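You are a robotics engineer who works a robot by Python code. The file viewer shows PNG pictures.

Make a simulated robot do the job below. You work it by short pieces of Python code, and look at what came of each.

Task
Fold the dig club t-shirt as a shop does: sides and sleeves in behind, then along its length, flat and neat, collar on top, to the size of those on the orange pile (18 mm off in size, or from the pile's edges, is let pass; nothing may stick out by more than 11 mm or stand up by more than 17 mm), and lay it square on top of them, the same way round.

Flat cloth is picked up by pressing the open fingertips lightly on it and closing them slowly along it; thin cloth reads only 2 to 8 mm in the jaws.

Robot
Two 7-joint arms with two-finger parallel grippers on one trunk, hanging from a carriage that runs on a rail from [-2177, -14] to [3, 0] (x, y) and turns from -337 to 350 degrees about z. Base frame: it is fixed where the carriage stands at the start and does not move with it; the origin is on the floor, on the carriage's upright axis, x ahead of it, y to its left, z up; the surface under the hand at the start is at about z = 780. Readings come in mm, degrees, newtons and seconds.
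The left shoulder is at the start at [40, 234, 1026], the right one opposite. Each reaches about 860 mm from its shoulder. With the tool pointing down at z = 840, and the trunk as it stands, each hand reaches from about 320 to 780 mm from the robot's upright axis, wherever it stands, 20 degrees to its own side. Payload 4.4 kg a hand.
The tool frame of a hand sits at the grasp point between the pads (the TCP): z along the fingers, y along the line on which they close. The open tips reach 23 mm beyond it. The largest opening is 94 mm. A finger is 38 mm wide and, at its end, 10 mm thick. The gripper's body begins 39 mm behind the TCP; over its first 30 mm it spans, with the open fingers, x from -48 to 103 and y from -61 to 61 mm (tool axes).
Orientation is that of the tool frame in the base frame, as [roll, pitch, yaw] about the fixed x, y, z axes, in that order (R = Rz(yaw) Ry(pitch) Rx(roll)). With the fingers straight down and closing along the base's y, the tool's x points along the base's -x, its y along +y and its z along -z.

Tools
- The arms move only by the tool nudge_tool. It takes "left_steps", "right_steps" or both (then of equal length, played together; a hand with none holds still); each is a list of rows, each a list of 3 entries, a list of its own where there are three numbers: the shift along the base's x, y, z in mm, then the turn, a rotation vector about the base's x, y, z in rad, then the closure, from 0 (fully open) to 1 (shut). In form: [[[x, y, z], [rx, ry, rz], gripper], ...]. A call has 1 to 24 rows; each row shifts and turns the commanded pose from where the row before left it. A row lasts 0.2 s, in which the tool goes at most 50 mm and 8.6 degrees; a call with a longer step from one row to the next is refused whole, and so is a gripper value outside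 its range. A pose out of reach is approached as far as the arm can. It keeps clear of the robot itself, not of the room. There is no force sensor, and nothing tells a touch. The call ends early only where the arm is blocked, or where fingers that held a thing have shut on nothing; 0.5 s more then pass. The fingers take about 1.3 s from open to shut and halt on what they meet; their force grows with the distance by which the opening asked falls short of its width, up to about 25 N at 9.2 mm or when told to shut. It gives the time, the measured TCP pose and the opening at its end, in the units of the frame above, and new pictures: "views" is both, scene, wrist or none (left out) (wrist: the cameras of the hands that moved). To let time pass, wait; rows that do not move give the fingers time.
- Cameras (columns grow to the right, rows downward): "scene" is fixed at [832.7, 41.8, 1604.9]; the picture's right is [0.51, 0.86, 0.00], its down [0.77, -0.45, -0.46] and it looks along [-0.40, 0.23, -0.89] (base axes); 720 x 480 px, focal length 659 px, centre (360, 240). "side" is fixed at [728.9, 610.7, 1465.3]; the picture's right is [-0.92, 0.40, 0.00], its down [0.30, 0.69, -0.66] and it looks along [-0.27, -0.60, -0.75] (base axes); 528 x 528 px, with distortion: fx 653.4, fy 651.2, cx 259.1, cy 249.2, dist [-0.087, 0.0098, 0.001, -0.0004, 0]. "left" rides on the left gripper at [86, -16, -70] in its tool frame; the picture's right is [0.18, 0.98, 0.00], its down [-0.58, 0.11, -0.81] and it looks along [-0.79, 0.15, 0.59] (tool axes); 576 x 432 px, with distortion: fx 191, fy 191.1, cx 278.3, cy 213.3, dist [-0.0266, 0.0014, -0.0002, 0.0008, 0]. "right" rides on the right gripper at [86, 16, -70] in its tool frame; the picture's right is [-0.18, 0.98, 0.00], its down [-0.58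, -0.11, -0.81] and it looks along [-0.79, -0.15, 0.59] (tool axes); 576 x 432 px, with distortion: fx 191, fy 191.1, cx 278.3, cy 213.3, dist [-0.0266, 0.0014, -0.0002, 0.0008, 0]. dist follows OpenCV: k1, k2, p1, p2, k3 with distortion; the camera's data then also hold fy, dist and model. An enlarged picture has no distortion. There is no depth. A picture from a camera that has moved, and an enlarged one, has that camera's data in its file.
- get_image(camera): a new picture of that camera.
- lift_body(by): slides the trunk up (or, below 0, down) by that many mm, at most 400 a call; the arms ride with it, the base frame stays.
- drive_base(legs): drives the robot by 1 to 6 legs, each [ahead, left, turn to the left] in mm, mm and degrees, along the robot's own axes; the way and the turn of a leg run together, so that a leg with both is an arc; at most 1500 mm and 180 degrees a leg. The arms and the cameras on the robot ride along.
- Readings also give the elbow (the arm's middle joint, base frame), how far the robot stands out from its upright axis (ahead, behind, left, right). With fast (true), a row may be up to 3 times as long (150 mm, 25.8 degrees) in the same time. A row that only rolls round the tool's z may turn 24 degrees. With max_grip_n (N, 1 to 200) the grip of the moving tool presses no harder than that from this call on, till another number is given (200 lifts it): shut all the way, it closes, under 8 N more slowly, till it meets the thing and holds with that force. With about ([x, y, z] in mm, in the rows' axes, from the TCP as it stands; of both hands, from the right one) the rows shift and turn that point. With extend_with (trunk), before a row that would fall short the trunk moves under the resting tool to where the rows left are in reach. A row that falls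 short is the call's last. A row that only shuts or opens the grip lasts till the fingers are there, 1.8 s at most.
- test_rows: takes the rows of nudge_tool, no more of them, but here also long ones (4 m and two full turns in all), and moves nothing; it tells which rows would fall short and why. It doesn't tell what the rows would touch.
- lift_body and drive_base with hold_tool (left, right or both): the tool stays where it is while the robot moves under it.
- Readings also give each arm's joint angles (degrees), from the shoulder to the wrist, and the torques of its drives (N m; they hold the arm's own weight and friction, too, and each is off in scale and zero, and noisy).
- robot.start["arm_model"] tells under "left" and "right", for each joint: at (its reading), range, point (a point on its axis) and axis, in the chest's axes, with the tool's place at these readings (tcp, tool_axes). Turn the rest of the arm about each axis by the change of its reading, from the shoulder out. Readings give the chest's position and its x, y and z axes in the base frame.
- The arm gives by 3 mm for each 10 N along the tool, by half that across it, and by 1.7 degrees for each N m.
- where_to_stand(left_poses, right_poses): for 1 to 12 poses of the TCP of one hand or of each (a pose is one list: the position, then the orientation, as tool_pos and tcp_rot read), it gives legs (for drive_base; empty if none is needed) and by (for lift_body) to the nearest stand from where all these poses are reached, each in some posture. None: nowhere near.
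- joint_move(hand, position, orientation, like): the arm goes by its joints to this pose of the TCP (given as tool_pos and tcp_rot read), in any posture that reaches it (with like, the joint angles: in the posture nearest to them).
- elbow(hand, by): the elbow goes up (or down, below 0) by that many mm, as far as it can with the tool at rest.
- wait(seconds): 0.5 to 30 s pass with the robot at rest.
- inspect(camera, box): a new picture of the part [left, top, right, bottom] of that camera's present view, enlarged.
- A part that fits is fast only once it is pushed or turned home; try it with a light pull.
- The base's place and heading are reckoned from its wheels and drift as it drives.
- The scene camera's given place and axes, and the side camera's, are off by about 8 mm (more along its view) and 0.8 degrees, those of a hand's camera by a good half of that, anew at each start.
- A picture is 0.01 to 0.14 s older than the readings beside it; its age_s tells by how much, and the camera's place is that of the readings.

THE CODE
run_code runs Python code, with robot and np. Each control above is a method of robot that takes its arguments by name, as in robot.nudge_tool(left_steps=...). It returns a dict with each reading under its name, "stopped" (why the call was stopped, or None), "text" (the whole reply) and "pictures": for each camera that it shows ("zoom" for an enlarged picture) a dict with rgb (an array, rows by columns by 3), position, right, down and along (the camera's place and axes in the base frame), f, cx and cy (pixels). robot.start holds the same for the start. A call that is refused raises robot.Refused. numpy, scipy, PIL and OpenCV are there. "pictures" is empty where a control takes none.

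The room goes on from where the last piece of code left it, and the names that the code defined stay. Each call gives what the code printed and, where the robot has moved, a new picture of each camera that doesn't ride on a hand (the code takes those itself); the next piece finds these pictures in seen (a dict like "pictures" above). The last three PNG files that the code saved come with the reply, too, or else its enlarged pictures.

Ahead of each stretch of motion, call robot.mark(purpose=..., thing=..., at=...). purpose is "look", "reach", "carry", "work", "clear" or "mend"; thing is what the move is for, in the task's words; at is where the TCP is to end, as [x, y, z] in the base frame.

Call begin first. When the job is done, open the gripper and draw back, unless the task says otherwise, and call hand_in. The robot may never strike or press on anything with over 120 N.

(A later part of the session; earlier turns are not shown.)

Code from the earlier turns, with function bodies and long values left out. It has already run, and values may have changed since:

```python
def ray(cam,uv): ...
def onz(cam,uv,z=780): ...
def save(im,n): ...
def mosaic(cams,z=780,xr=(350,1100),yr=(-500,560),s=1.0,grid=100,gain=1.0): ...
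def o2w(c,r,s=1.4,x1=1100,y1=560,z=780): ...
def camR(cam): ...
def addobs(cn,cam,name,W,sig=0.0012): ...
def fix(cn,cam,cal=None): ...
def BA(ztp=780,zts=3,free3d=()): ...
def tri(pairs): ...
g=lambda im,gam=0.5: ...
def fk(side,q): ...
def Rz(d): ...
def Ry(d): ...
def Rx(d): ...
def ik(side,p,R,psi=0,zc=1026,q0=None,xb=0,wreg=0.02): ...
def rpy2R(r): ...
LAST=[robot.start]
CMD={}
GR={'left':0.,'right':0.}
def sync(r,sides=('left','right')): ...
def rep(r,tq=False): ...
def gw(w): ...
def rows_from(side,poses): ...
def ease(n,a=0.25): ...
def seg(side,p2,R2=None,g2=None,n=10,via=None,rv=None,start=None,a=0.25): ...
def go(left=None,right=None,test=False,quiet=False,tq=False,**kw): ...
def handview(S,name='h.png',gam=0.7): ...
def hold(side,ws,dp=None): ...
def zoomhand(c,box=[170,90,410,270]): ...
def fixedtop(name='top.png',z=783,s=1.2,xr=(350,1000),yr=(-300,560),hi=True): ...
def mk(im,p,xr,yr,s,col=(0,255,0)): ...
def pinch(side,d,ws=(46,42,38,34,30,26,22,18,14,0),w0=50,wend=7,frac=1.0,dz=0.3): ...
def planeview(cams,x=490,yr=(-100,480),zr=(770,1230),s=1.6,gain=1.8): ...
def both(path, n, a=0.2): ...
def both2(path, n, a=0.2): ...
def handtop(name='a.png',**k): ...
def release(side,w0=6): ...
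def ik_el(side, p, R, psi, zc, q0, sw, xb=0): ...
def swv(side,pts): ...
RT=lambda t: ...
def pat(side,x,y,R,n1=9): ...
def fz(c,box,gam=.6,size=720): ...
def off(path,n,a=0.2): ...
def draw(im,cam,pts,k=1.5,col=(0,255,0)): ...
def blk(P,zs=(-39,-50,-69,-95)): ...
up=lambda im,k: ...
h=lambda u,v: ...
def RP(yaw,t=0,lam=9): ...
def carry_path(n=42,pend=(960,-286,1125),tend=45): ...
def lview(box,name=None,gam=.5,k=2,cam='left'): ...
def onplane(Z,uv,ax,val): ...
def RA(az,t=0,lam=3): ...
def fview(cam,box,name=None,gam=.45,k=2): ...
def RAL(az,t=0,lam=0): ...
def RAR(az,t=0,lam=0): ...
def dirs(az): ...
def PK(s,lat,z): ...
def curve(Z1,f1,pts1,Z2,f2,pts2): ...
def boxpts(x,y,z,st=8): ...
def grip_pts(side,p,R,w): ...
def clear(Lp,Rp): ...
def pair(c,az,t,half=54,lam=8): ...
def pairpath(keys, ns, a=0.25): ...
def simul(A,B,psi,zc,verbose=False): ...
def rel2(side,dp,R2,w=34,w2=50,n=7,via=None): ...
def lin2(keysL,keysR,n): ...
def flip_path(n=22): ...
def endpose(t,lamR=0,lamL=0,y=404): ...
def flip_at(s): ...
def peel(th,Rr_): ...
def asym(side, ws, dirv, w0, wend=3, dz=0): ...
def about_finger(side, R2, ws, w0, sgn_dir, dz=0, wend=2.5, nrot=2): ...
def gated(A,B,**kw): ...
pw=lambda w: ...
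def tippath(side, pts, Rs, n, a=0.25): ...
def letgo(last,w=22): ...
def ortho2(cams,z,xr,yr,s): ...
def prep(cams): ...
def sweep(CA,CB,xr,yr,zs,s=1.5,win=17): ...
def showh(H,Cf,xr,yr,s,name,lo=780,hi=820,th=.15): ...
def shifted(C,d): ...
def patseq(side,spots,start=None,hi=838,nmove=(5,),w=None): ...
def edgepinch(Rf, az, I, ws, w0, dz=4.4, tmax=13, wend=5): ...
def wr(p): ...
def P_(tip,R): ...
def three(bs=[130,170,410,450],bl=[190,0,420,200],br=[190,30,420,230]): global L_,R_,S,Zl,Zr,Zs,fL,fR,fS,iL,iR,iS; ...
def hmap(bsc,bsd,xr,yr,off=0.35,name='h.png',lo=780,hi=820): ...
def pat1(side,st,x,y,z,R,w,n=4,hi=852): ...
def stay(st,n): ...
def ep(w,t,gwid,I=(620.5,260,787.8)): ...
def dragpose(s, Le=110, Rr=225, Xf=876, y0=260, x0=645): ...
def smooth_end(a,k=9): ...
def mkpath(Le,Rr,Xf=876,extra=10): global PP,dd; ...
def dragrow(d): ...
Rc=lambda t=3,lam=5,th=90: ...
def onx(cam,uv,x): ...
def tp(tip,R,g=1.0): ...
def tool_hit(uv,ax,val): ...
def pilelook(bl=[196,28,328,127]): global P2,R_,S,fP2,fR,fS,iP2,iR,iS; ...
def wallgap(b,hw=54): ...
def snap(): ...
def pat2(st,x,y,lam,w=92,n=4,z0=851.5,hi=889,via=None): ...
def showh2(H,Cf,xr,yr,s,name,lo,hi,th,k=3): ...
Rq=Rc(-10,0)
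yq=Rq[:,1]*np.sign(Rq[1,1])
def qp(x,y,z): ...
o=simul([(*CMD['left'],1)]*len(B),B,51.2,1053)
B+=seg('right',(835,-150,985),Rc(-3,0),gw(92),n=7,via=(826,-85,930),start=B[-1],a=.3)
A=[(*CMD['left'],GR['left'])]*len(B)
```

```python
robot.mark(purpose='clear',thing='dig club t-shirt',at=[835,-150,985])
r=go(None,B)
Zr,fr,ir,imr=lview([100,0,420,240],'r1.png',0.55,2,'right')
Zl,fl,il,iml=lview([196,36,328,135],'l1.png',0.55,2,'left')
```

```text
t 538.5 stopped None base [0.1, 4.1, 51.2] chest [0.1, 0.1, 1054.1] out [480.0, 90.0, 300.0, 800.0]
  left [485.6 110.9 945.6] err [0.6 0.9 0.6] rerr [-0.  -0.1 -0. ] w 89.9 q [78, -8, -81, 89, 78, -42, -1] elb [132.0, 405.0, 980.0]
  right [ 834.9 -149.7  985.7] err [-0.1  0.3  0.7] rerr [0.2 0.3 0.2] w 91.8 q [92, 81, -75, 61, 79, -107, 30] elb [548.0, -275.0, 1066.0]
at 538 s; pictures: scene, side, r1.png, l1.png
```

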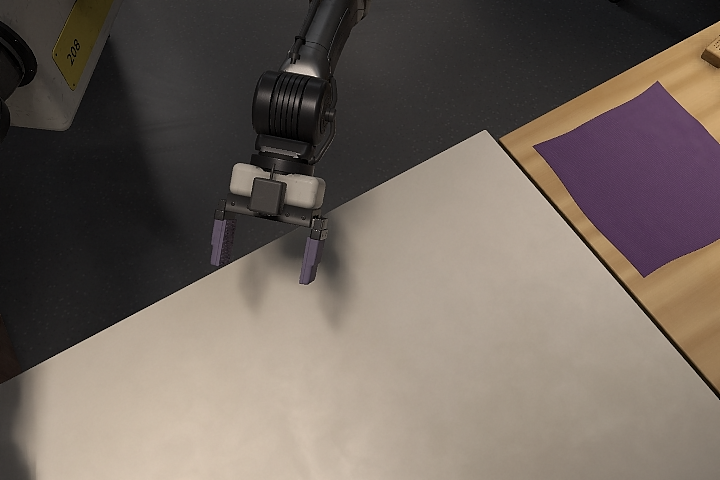

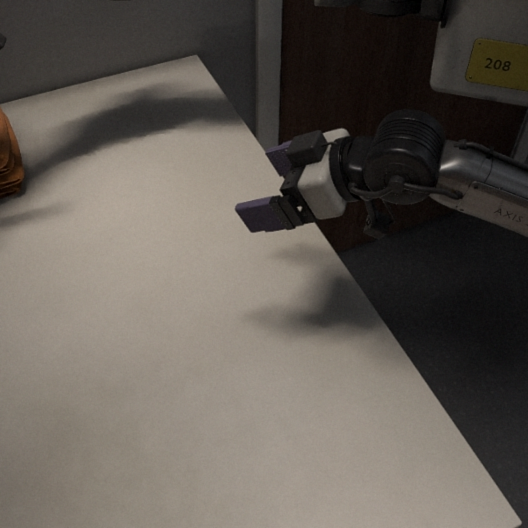

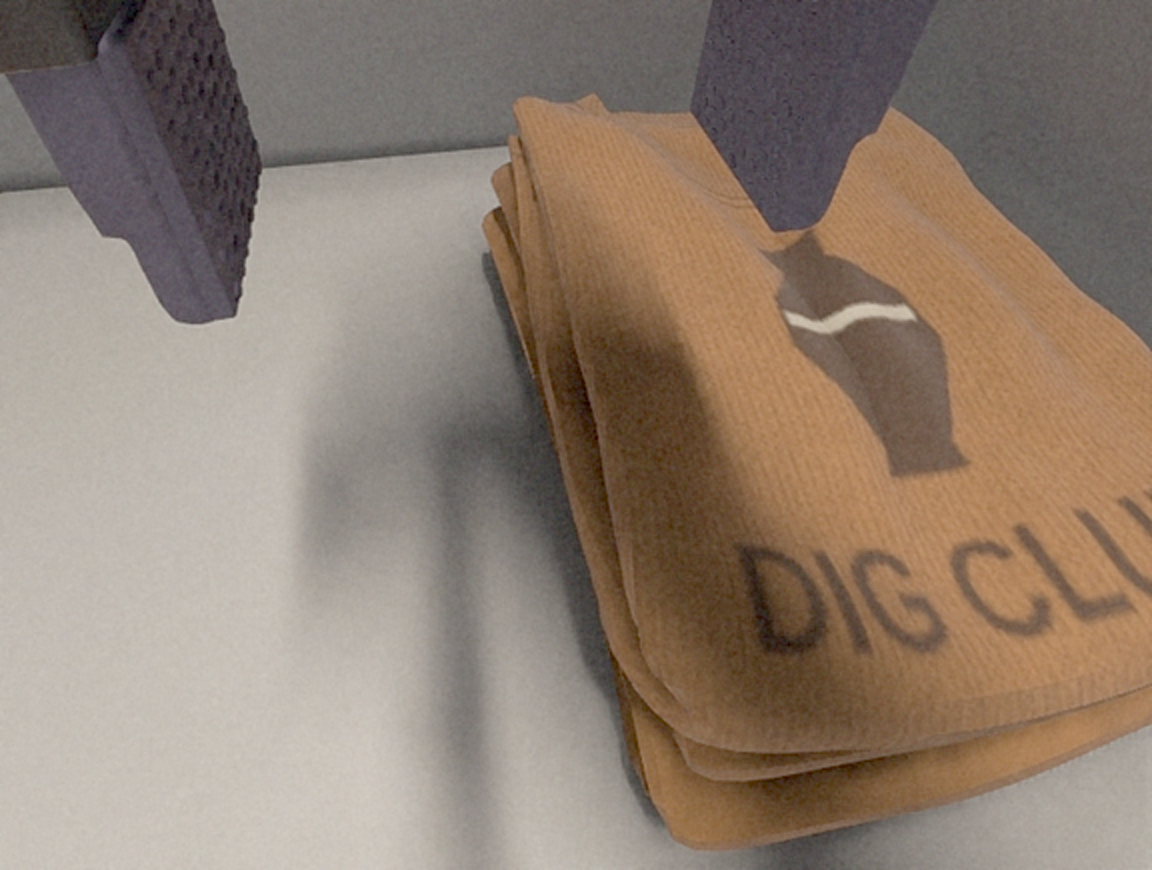

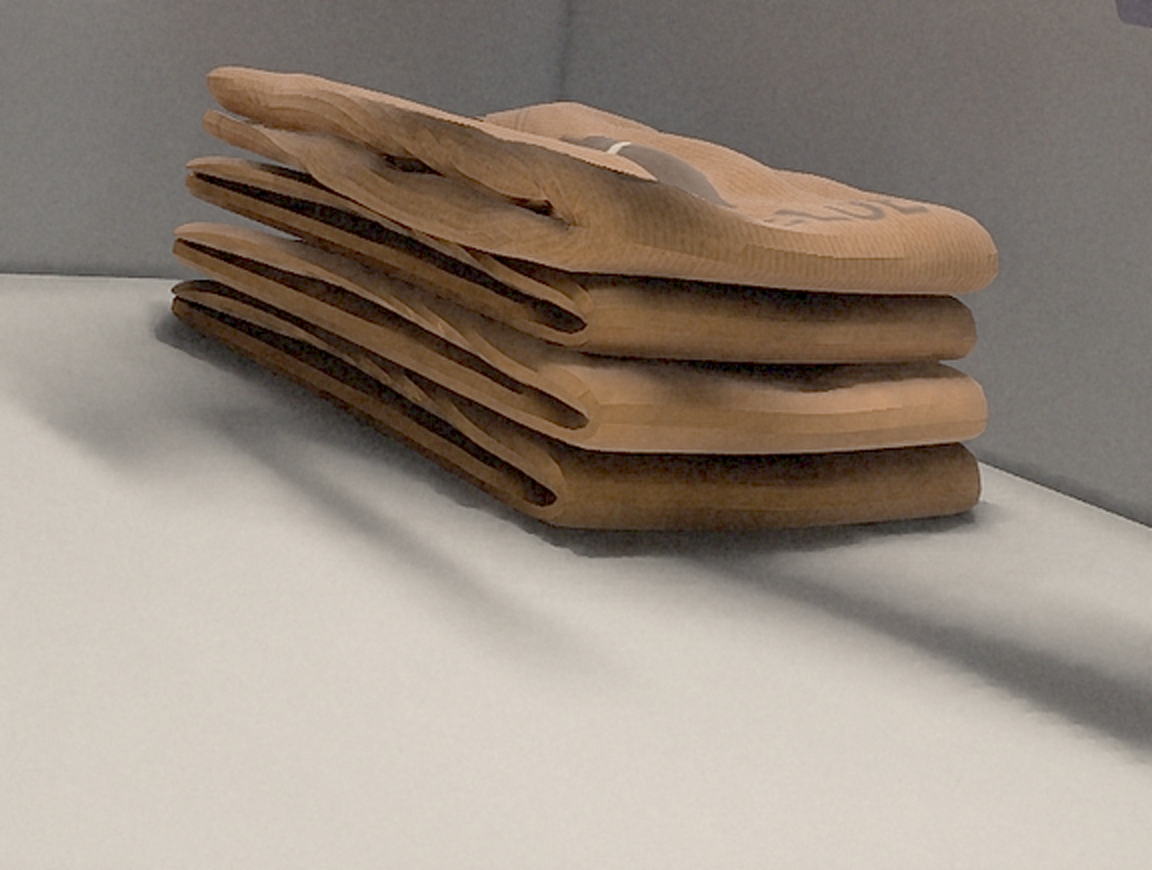

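```python
Zr2,fr2,ir2,imr2=lview([210,0,350,140],'r2.png',0.5,2,'right')
Zr3,fr3,ir3,imr3=lview([210,90,350,230],'r3.png',0.5,2,'right')
print(Zr['position'],Zl['position'])
```

```text
[ 748.01244372 -130.00002415 1055.09269961] [400.55491958 174.20861225 915.27201163]
at 538 s; pictures: r2.png, r3.png
```

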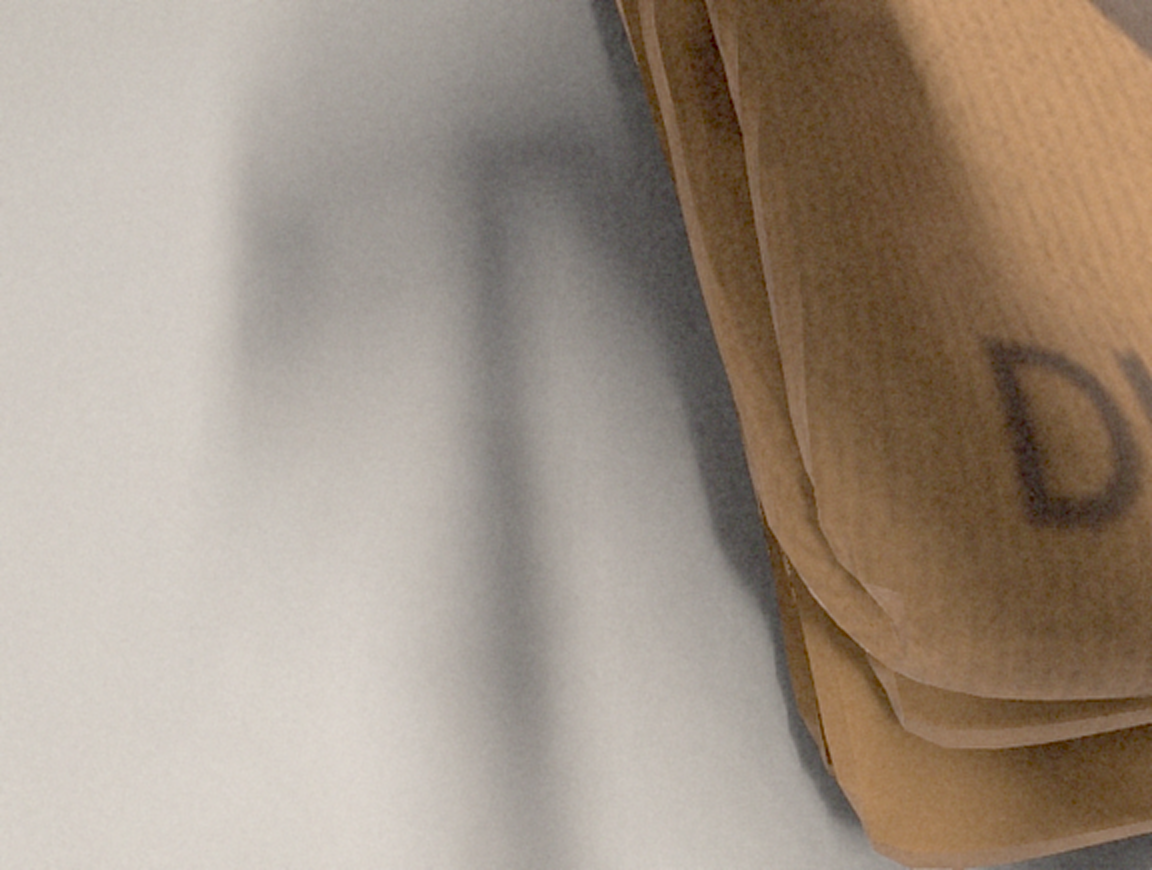

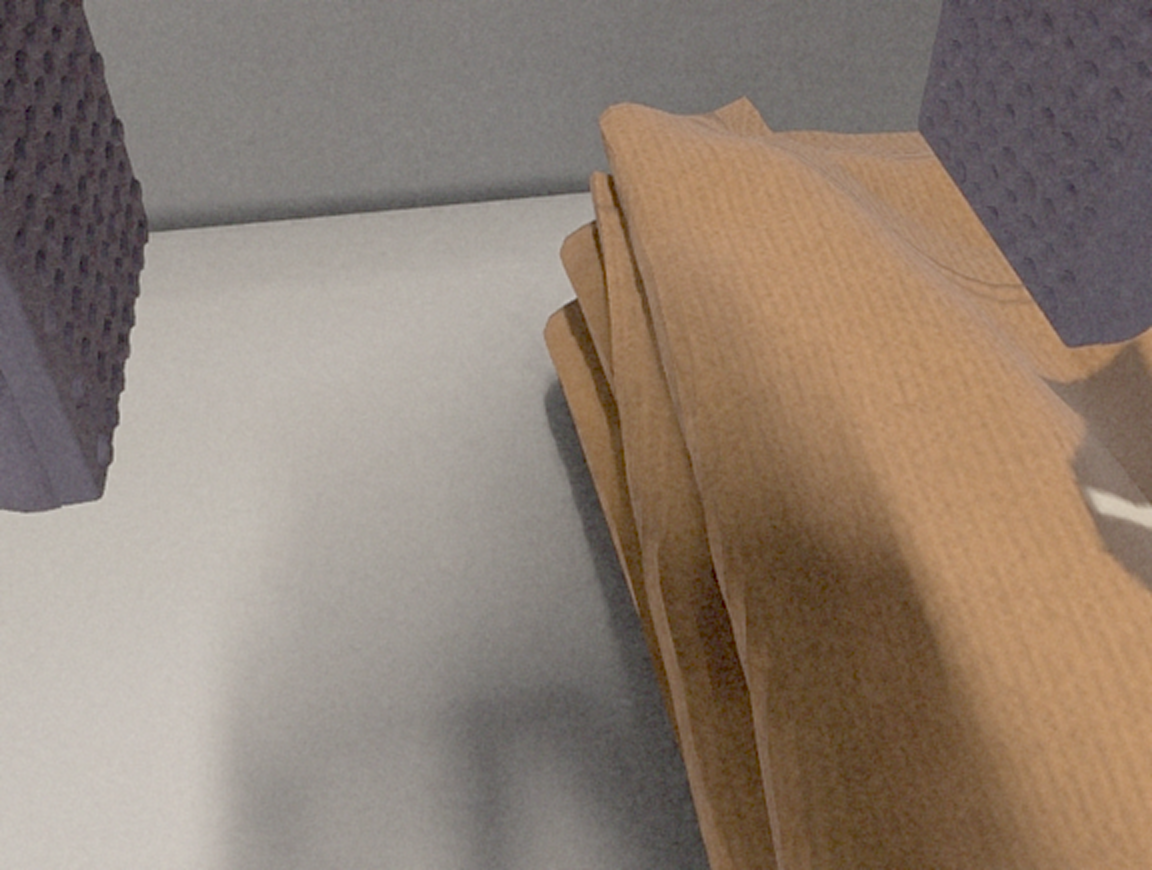

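```python
print('lower layer')
for u in [(642,10),(660,110),(690,240),(730,380),(760,500),(800,585),(865,650),(950,690),(1100,699)]:
    print(u,onz(Zr2,fr2(*u),850).round(1),onz(Zr2,fr2(*u),845).round(1))
for u in [(595,178),(610,340),(625,450),(645,570),(670,690),(710,860)]:
    print(u,onz(Zr3,fr3(*u),850).round(1))
print('upper')
for u in [(710,10),(745,140),(770,300),(800,450),(825,530),(870,590)]:
    print(u,onz(Zr2,fr2(*u),864).round(1))
for u in [(600,120),(640,250),(690,450),(725,590),(760,740)]:
    print(u,onz(Zr3,fr3(*u),864).round(1))
print('pile top shirt corner',[onz(Zr2,fr2(*u),830).round(1) for u in [(870,665),(905,730),(950,748),(1140,725)]])
print('2nd',[onz(Zr2,fr2(*u),810).round(1) for u in [(795,585),(835,770),(875,850),(1140,835)]],[onz(Zr3,fr3(*u),815).round(1) for u in [(562,255),(605,380)]])
print('3rd',[onz(Zr2,fr2(*u),790).round(1) for u in [(765,520),(800,710)]],[onz(Zr3,fr3(*u),795).round(1) for u in [(546,335),(635,600)]])
print('tri')
print(tri([(Zl,fl(207,80)),(Zr3,fr3(600,120))]))
print(tri([(Zl,fl(204,122)),(Zr3,fr3(593,180))]))
print(tri([(Zl,fl(174,240)),(Zr3,fr3(562,255))]))
print(tri([(Zl,fl(173,298)),(Zr3,fr3(546,335))]))
print(tri([(Zl,fl(555,205)),(Zr2,fr2(880,600))]))
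# silhouette of the left ridge
for u in [(230,68),(290,73),(350,86),(420,104),(480,120),(540,137),(600,152),(650,172)]:
    d=ray(Zl,fl(*u))[0]; p=Zl['position']
    print(u,[ (p+d*(y-p[1])/d[1]).round() for y in (-185,-200,-220)])
```

```text
lower layer
(642, 10) [[ 871.  -174.5  850. ]] [[ 874.  -175.6  845. ]]
(660, 110) [[ 850.6 -173.2  850. ]] [[ 853.1 -174.3  845. ]]
(690, 240) [[ 827.8 -173.   850. ]] [[ 829.7 -174.   845. ]]
(730, 380) [[ 807.1 -173.9  850. ]] [[ 808.5 -175.   845. ]]
(760, 500) [[ 792. -174.  850.]] [[ 793.1 -175.1  845. ]]
(800, 585) [[ 782.1 -176.6  850. ]] [[ 782.9 -177.8  845. ]]
(865, 650) [[ 774.3 -183.1  850. ]] [[ 774.9 -184.4  845. ]]
(950, 690) [[ 768.6 -192.7  850. ]] [[ 769.1 -194.3  845. ]]
(1100, 699) [[ 764.3 -212.1  850. ]] [[ 764.7 -214.1  845. ]]
(595, 178) [[ 985.8 -186.7  850. ]]
(610, 340) [[ 928.2 -179.1  850. ]]
(625, 450) [[ 897.7 -176.1  850. ]]
(645, 570) [[ 870.  -174.1  850. ]]
(670, 690) [[ 846.7 -173.3  850. ]]
(710, 860) [[ 819.5 -173.1  850. ]]
upper
(710, 10) [[ 860.7 -184.1  864. ]]
(745, 140) [[ 836.2 -183.4  864. ]]
(770, 300) [[ 812.1 -180.   864. ]]
(800, 450) [[ 793.4 -178.2  864. ]]
(825, 530) [[ 784.5 -178.6  864. ]]
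(870, 590) [[ 777.7 -182.3  864. ]]
(600, 120) [[ 993.2 -188.7  864. ]]
(640, 250) [[ 942.4 -188.4  864. ]]
(690, 450) [[ 885.5 -185.7  864. ]]
(725, 590) [[ 855.7 -184.3  864. ]]
(760, 740) [[ 829.9 -182.7  864. ]]
pile top shirt corner [array([[ 775.2, -188.4,  830. ]]), array([[ 768. , -190.7,  830. ]]), array([[ 765.2, -196.3,  830. ]]), array([[ 762.5, -224.3,  830. ]])]
2nd [array([[ 788.9, -184.9,  810. ]]), array([[ 767.6, -183.9,  810. ]]), array([[ 759. , -186.7,  810. ]]), array([[ 753.4, -226.1,  810. ]])] [array([[ 993.2, -180.1,  815. ]]), array([[ 945.5, -183.4,  815. ]])]
3rd [array([[ 801.9, -186.9,  790. ]]), array([[ 776.9, -184.9,  790. ]])] [array([[ 981.1, -173.9,  795. ]]), array([[ 895.4, -181.8,  795. ]])]
tri
(array([ 994.87167402, -189.9204286 ,  862.00576826]), [0.9, 0.9])
(array([ 986.50600299, -187.05217086,  848.04577576]), [0.8, 0.8])
(array([ 995.89379907, -184.96198047,  807.81843815]), [5.1, 5.1])
(array([ 978.66869449, -178.15761156,  792.38236121]), [5.4, 5.4])
(array([ 778.65702538, -182.99137722,  859.02968005]), [2.0, 2.0])
(230, 68) [array([ 971., -185.,  869.]), array([ 994., -200.,  867.]), array([1026., -220.,  864.])]
(290, 73) [array([ 930., -185.,  873.]), array([ 952., -200.,  871.]), array([ 981., -220.,  869.])]
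(350, 86) [array([ 892., -185.,  874.]), array([ 913., -200.,  872.]), array([ 940., -220.,  870.])]
(420, 104) [array([ 852., -185.,  874.]), array([ 871., -200.,  873.]), array([ 897., -220.,  870.])]
(480, 120) [array([ 822., -185.,  875.]), array([ 839., -200.,  873.]), array([ 863., -220.,  871.])]
(540, 137) [array([ 794., -185.,  875.]), array([ 810., -200.,  873.]), array([ 832., -220.,  871.])]
(600, 152) [array([ 768., -185.,  875.]), array([ 783., -200.,  873.]), array([ 804., -220.,  871.])]
(650, 172) [array([ 748., -185.,  873.]), array([ 762., -200.,  872.]), array([ 781., -220.,  869.])]
at 538 s; pictures: none, as the robot has not moved
```

```python
R_,fR,iR,imR=lview([20,0,340,240],'z_right.png',0.5,2,'right')
P2,fP2,iP2,imP=lview([196,50,276,110],'z_pile2.png',0.55,2,'left')
S,fS,iS,_=fview('side',[0,70,150,220],'z_side.png',0.55,2)
```

```text
at 538 s; pictures: z_right.png, z_pile2.png, z_side.png
```

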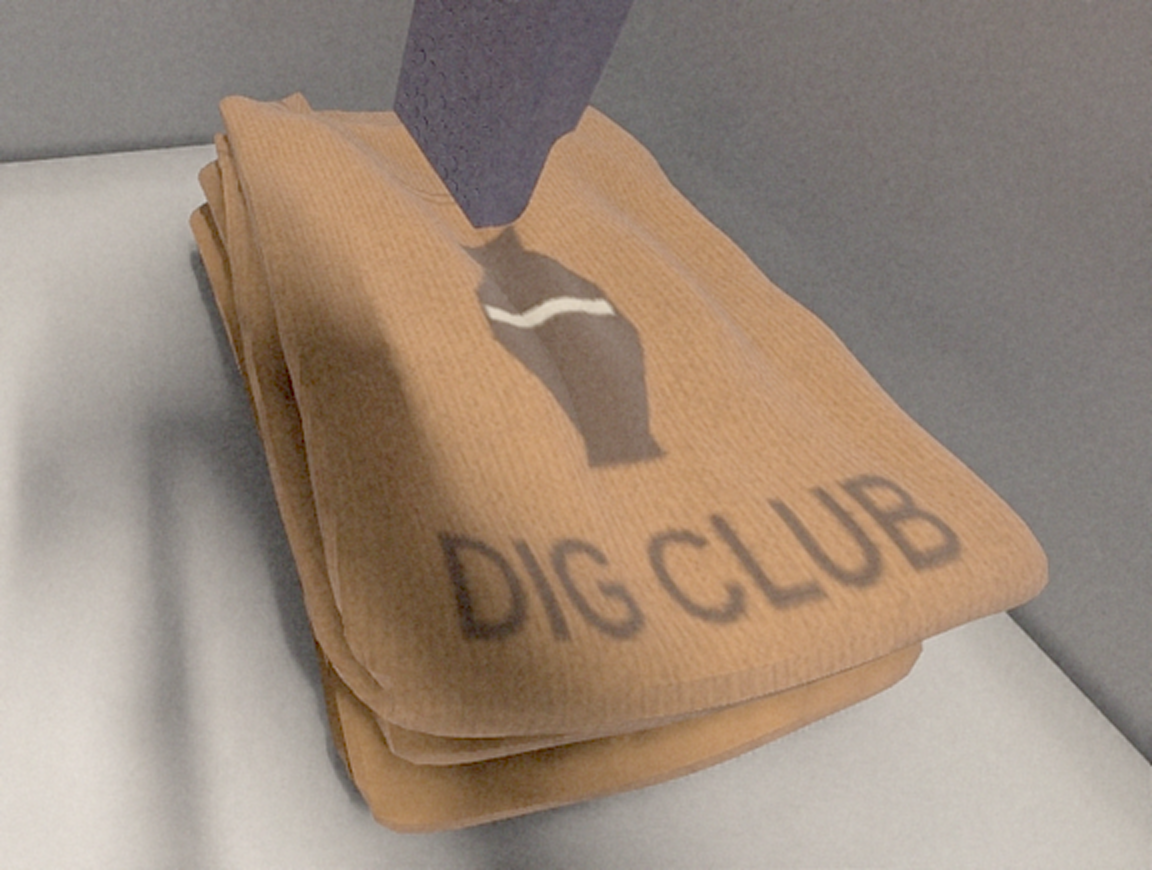

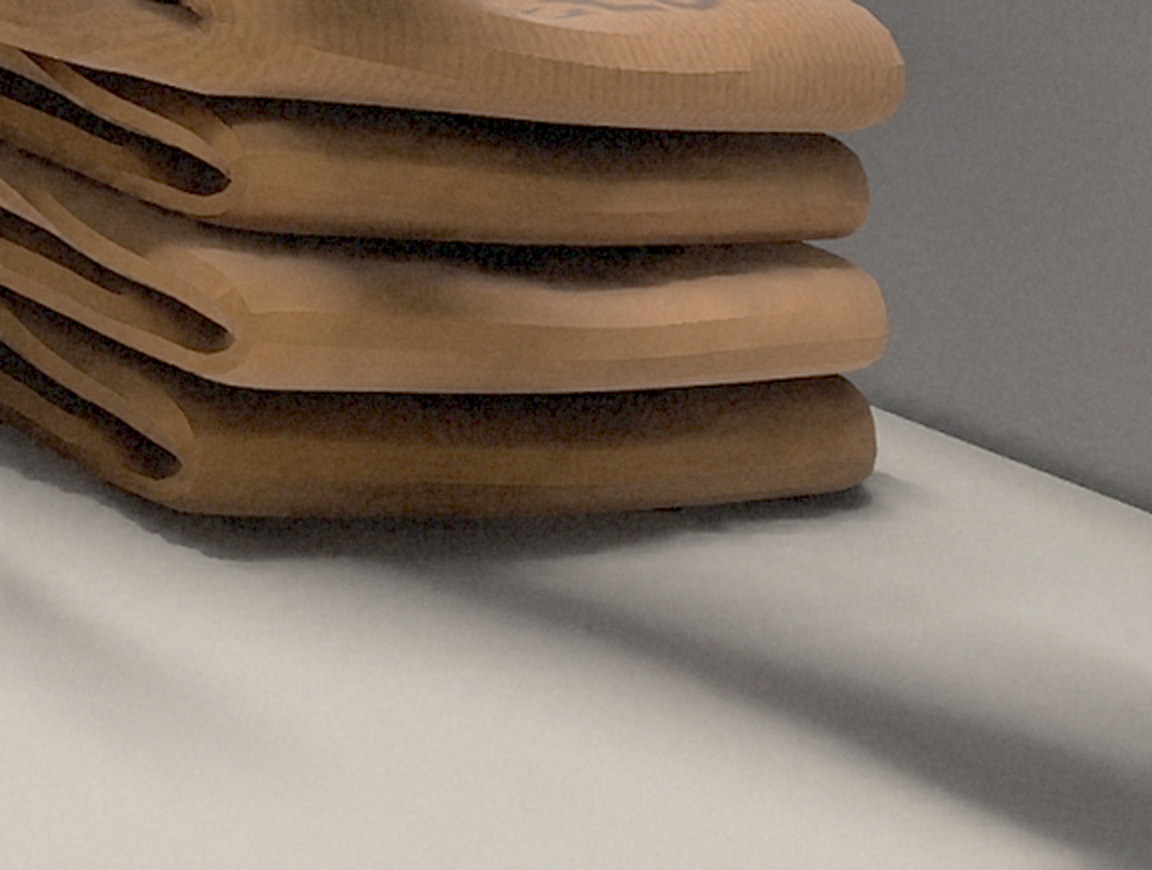

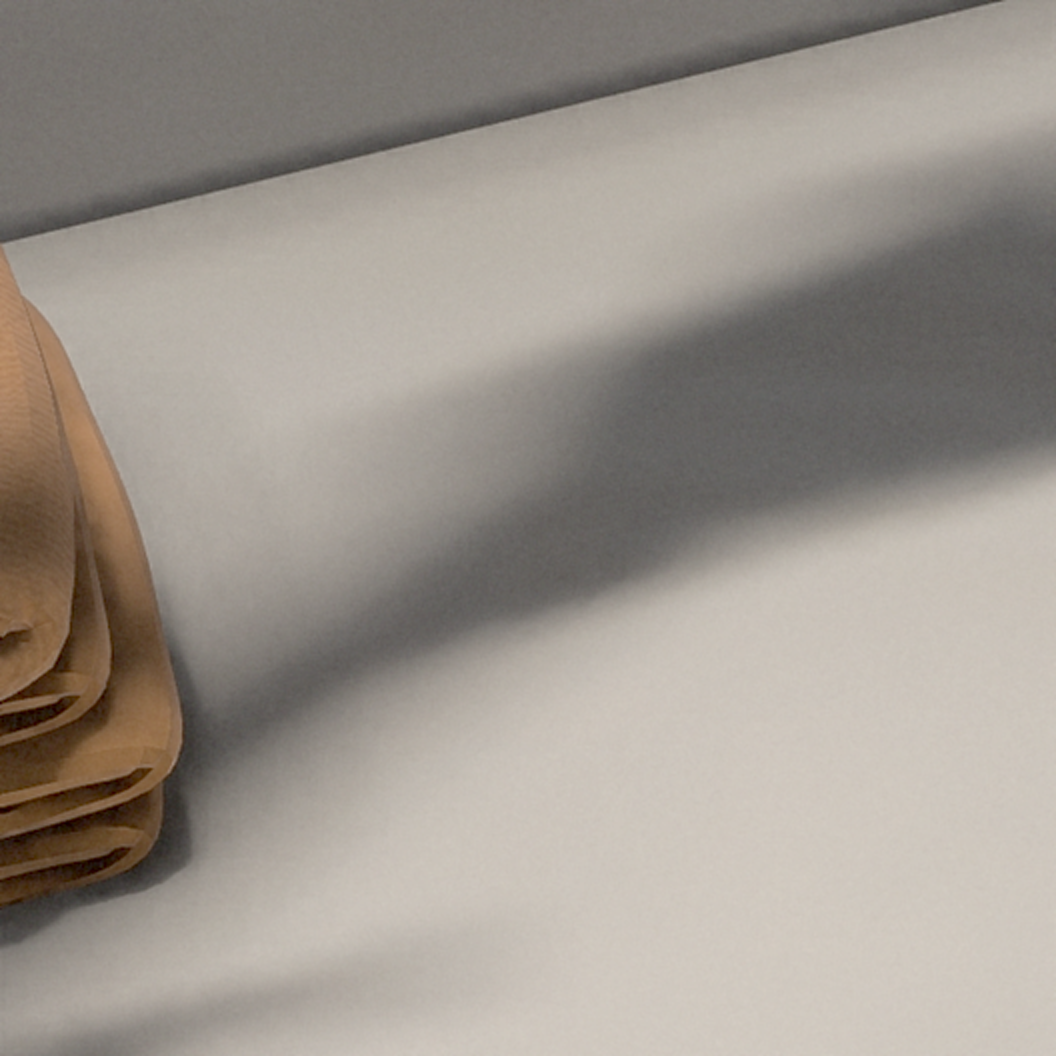

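```python
for u in [(592,106),(650,155),(675,190),(760,272),(830,330),(900,410),(970,470),(1045,555)]:
    print(u,onz(R_,fR(*u),858).round(1),onz(R_,fR(*u),863).round(1))
for u in [(1045,590),(900,648),(700,705),(500,738),(420,732)]:
    print('fold',u,onz(R_,fR(*u),850).round(1))
print(tri([(Zl,fl(998,262)),(R_,fR(1046,580))]))
print(tri([(Zl,fl(987,412)),(R_,fR(921,655))]))
print('neck',onz(R_,fR(298,93),855),onz(R_,fR(225,98),862))
for u in [(998,262),(976,325),(987,412),(981,485)]:
    print(u,onx(Zl,fl(*u),765),onx(Zl,fl(*u),770))
```

```text
(592, 106) [[ 975.  -388.4  858. ]] [[ 969.3 -381.8  863. ]]
(650, 155) [[ 935.3 -391.   858. ]] [[ 930.6 -384.4  863. ]]
(675, 190) [[ 912.2 -384.7  858. ]] [[ 908.  -378.3  863. ]]
(760, 272) [[ 866.2 -383.7  858. ]] [[ 863.2 -377.3  863. ]]
(830, 330) [[ 839.5 -386.9  858. ]] [[ 837.2 -380.4  863. ]]
(900, 410) [[ 810.5 -381.5  858. ]] [[ 808.9 -375.1  863. ]]
(970, 470) [[ 791.4 -383.6  858. ]] [[ 790.3 -377.2  863. ]]
(1045, 555) [[ 769.7 -379.2  858. ]] [[ 769.2 -372.9  863. ]]
fold (1045, 590) [[ 764.  -378.7  850. ]]
fold (900, 648) [[ 760.9 -323.9  850. ]]
fold (700, 705) [[ 760.8 -262.7  850. ]]
fold (500, 738) [[ 764.2 -211.1  850. ]]
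fold (420, 732) [[ 768.5 -193.   850. ]]
(array([ 765.80403189, -376.75639544,  853.72167302]), [0.5, 0.5])
(array([ 761.11653709, -365.50137516,  810.73887615]), [0.4, 0.4])
neck [[1009.36746042 -235.47298028  855.        ]] [[1000.56187165 -193.17660105  862.        ]]
(998, 262) [ 765.  -374.8  853.6] [ 770.  -382.3  852.8]
(976, 325) [ 765.  -363.2  834.6] [ 770.  -370.6  833.5]
(987, 412) [ 765.  -370.7  809.5] [ 770.  -378.2  808.1]
(981, 485) [ 765.  -368.5  789.1] [ 770.  -376.   787.3]
at 538 s; pictures: none, as the robot has not moved
```

```python
B=seg('right',(745,-60,1005),Rc(-3,0),gw(92),n=6,a=.3)
A=[(*CMD['left'],GR['left'])]*len(B)
s=simul(A,B,51.2,1054); print(s.round(1))
if s[:,1].max()<2 and s[:,2].min()>-345:
    robot.mark(purpose='clear',thing='dig club t-shirt',at=[745,-60,1005])
    r=gated(None,B)
    R_,fR,iR,imR=lview([40,40,360,280],'z_right.png',0.5,2,'right')
    Zl,fl,il,iml=lview([196,36,328,135],'l1.png',0.55,2,'left')
```

```text
[[   0.     0.  -278.7   88.8   64.2]
 [   0.     0.  -284.6   88.8   70.3]
 [   0.     0.  -288.    88.8   75.8]
 [   0.     0.  -289.1   88.8   80.7]
 [   0.     0.  -288.    88.8   85. ]
 [   0.     0.  -287.    88.8   86.8]]
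max step [(np.float64(26.7), np.float64(0.0))]
every row is in reach
t 540.1 stopped None base [0.1, 4.1, 51.2] chest [-0.0, -0.0, 1053.9] out [480.0, 90.0, 300.0, 680.0]
  left [485.5 110.7 945.6] err [0.5 0.7 0.6] rerr [-0.  -0.1 -0.1] w 89.9 q [78, -8, -81, 89, 78, -42, -1] elb [132.0, 405.0, 980.0]
  right [ 744.8  -60.1 1004.9] err [-0.2 -0.1 -0.1] rerr [0.  0.  0.1] w 91.8 q [95, 83, -78, 87, 88, -110, 54] elb [541.0, -288.0, 1068.0]
at 540 s; pictures: scene, side, z_right.png, l1.png
```

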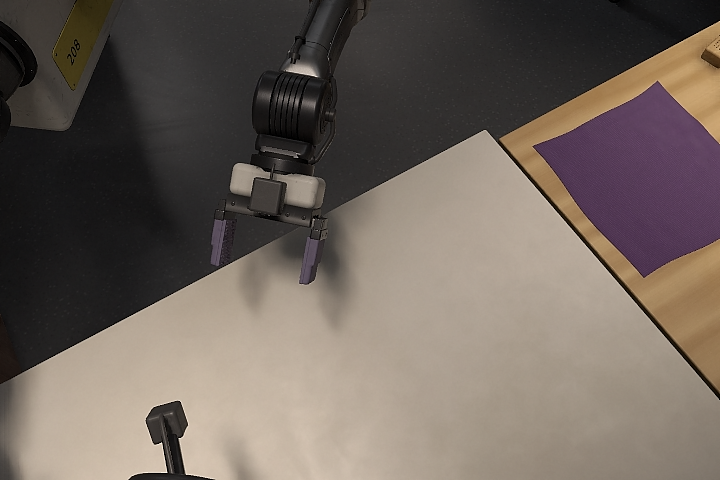

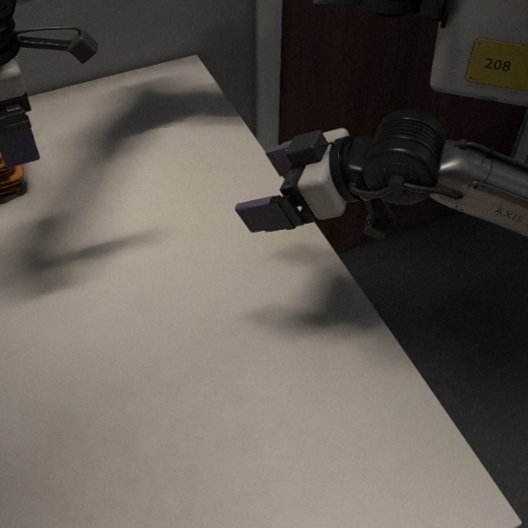

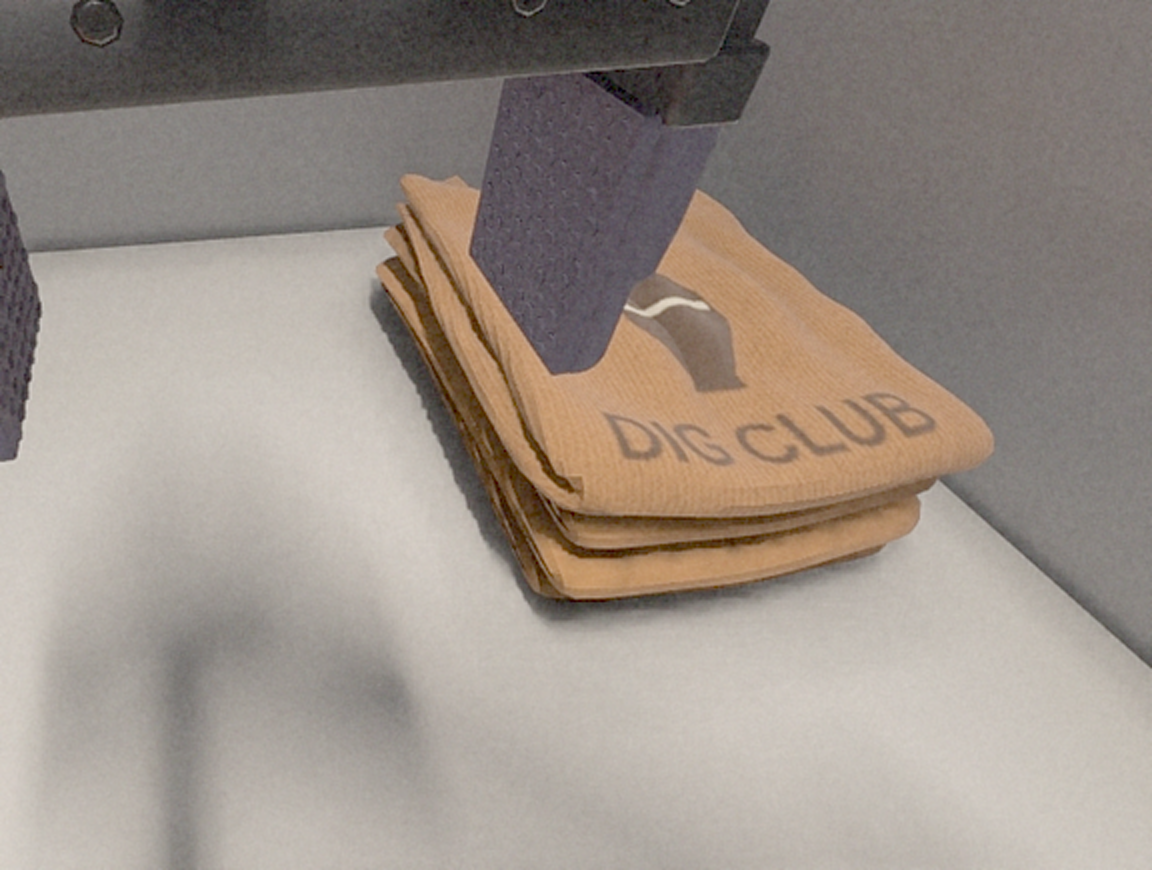

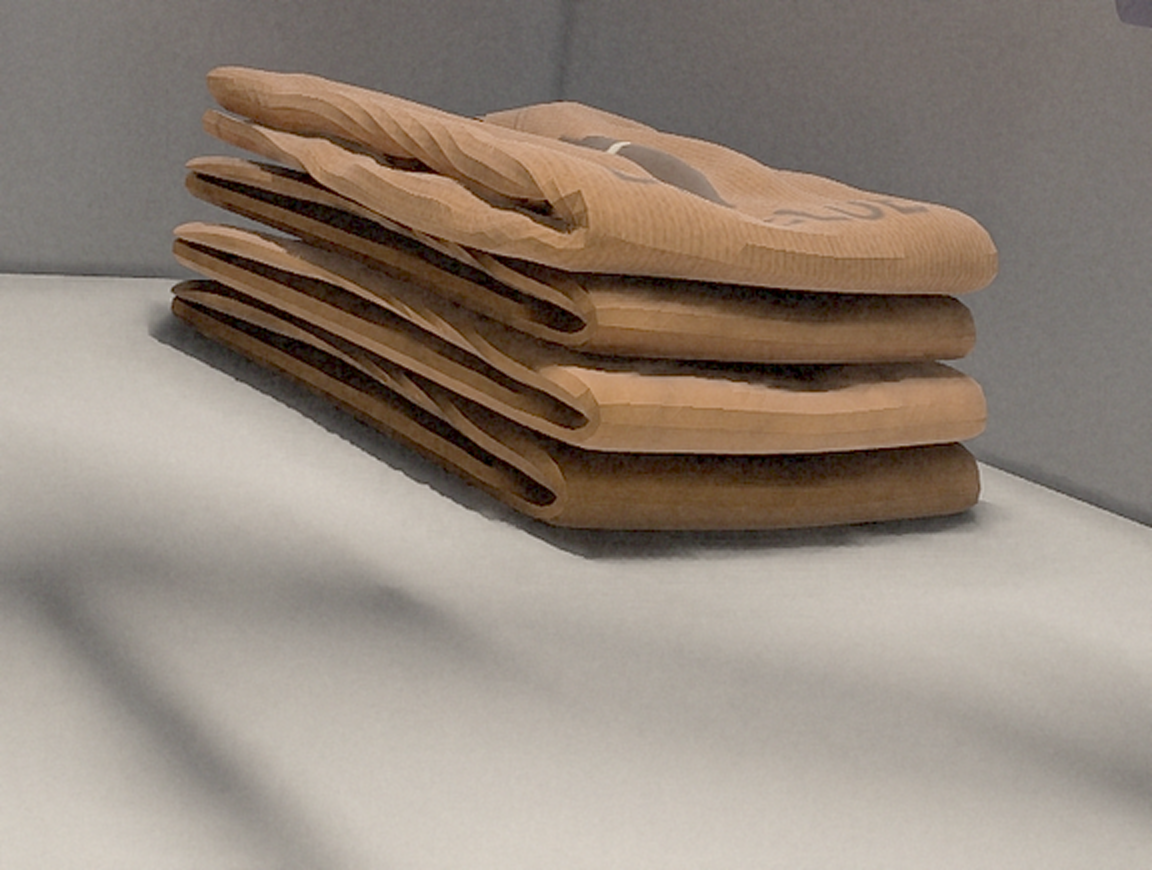

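Request:
hand_in()

```text
Handed in.
```

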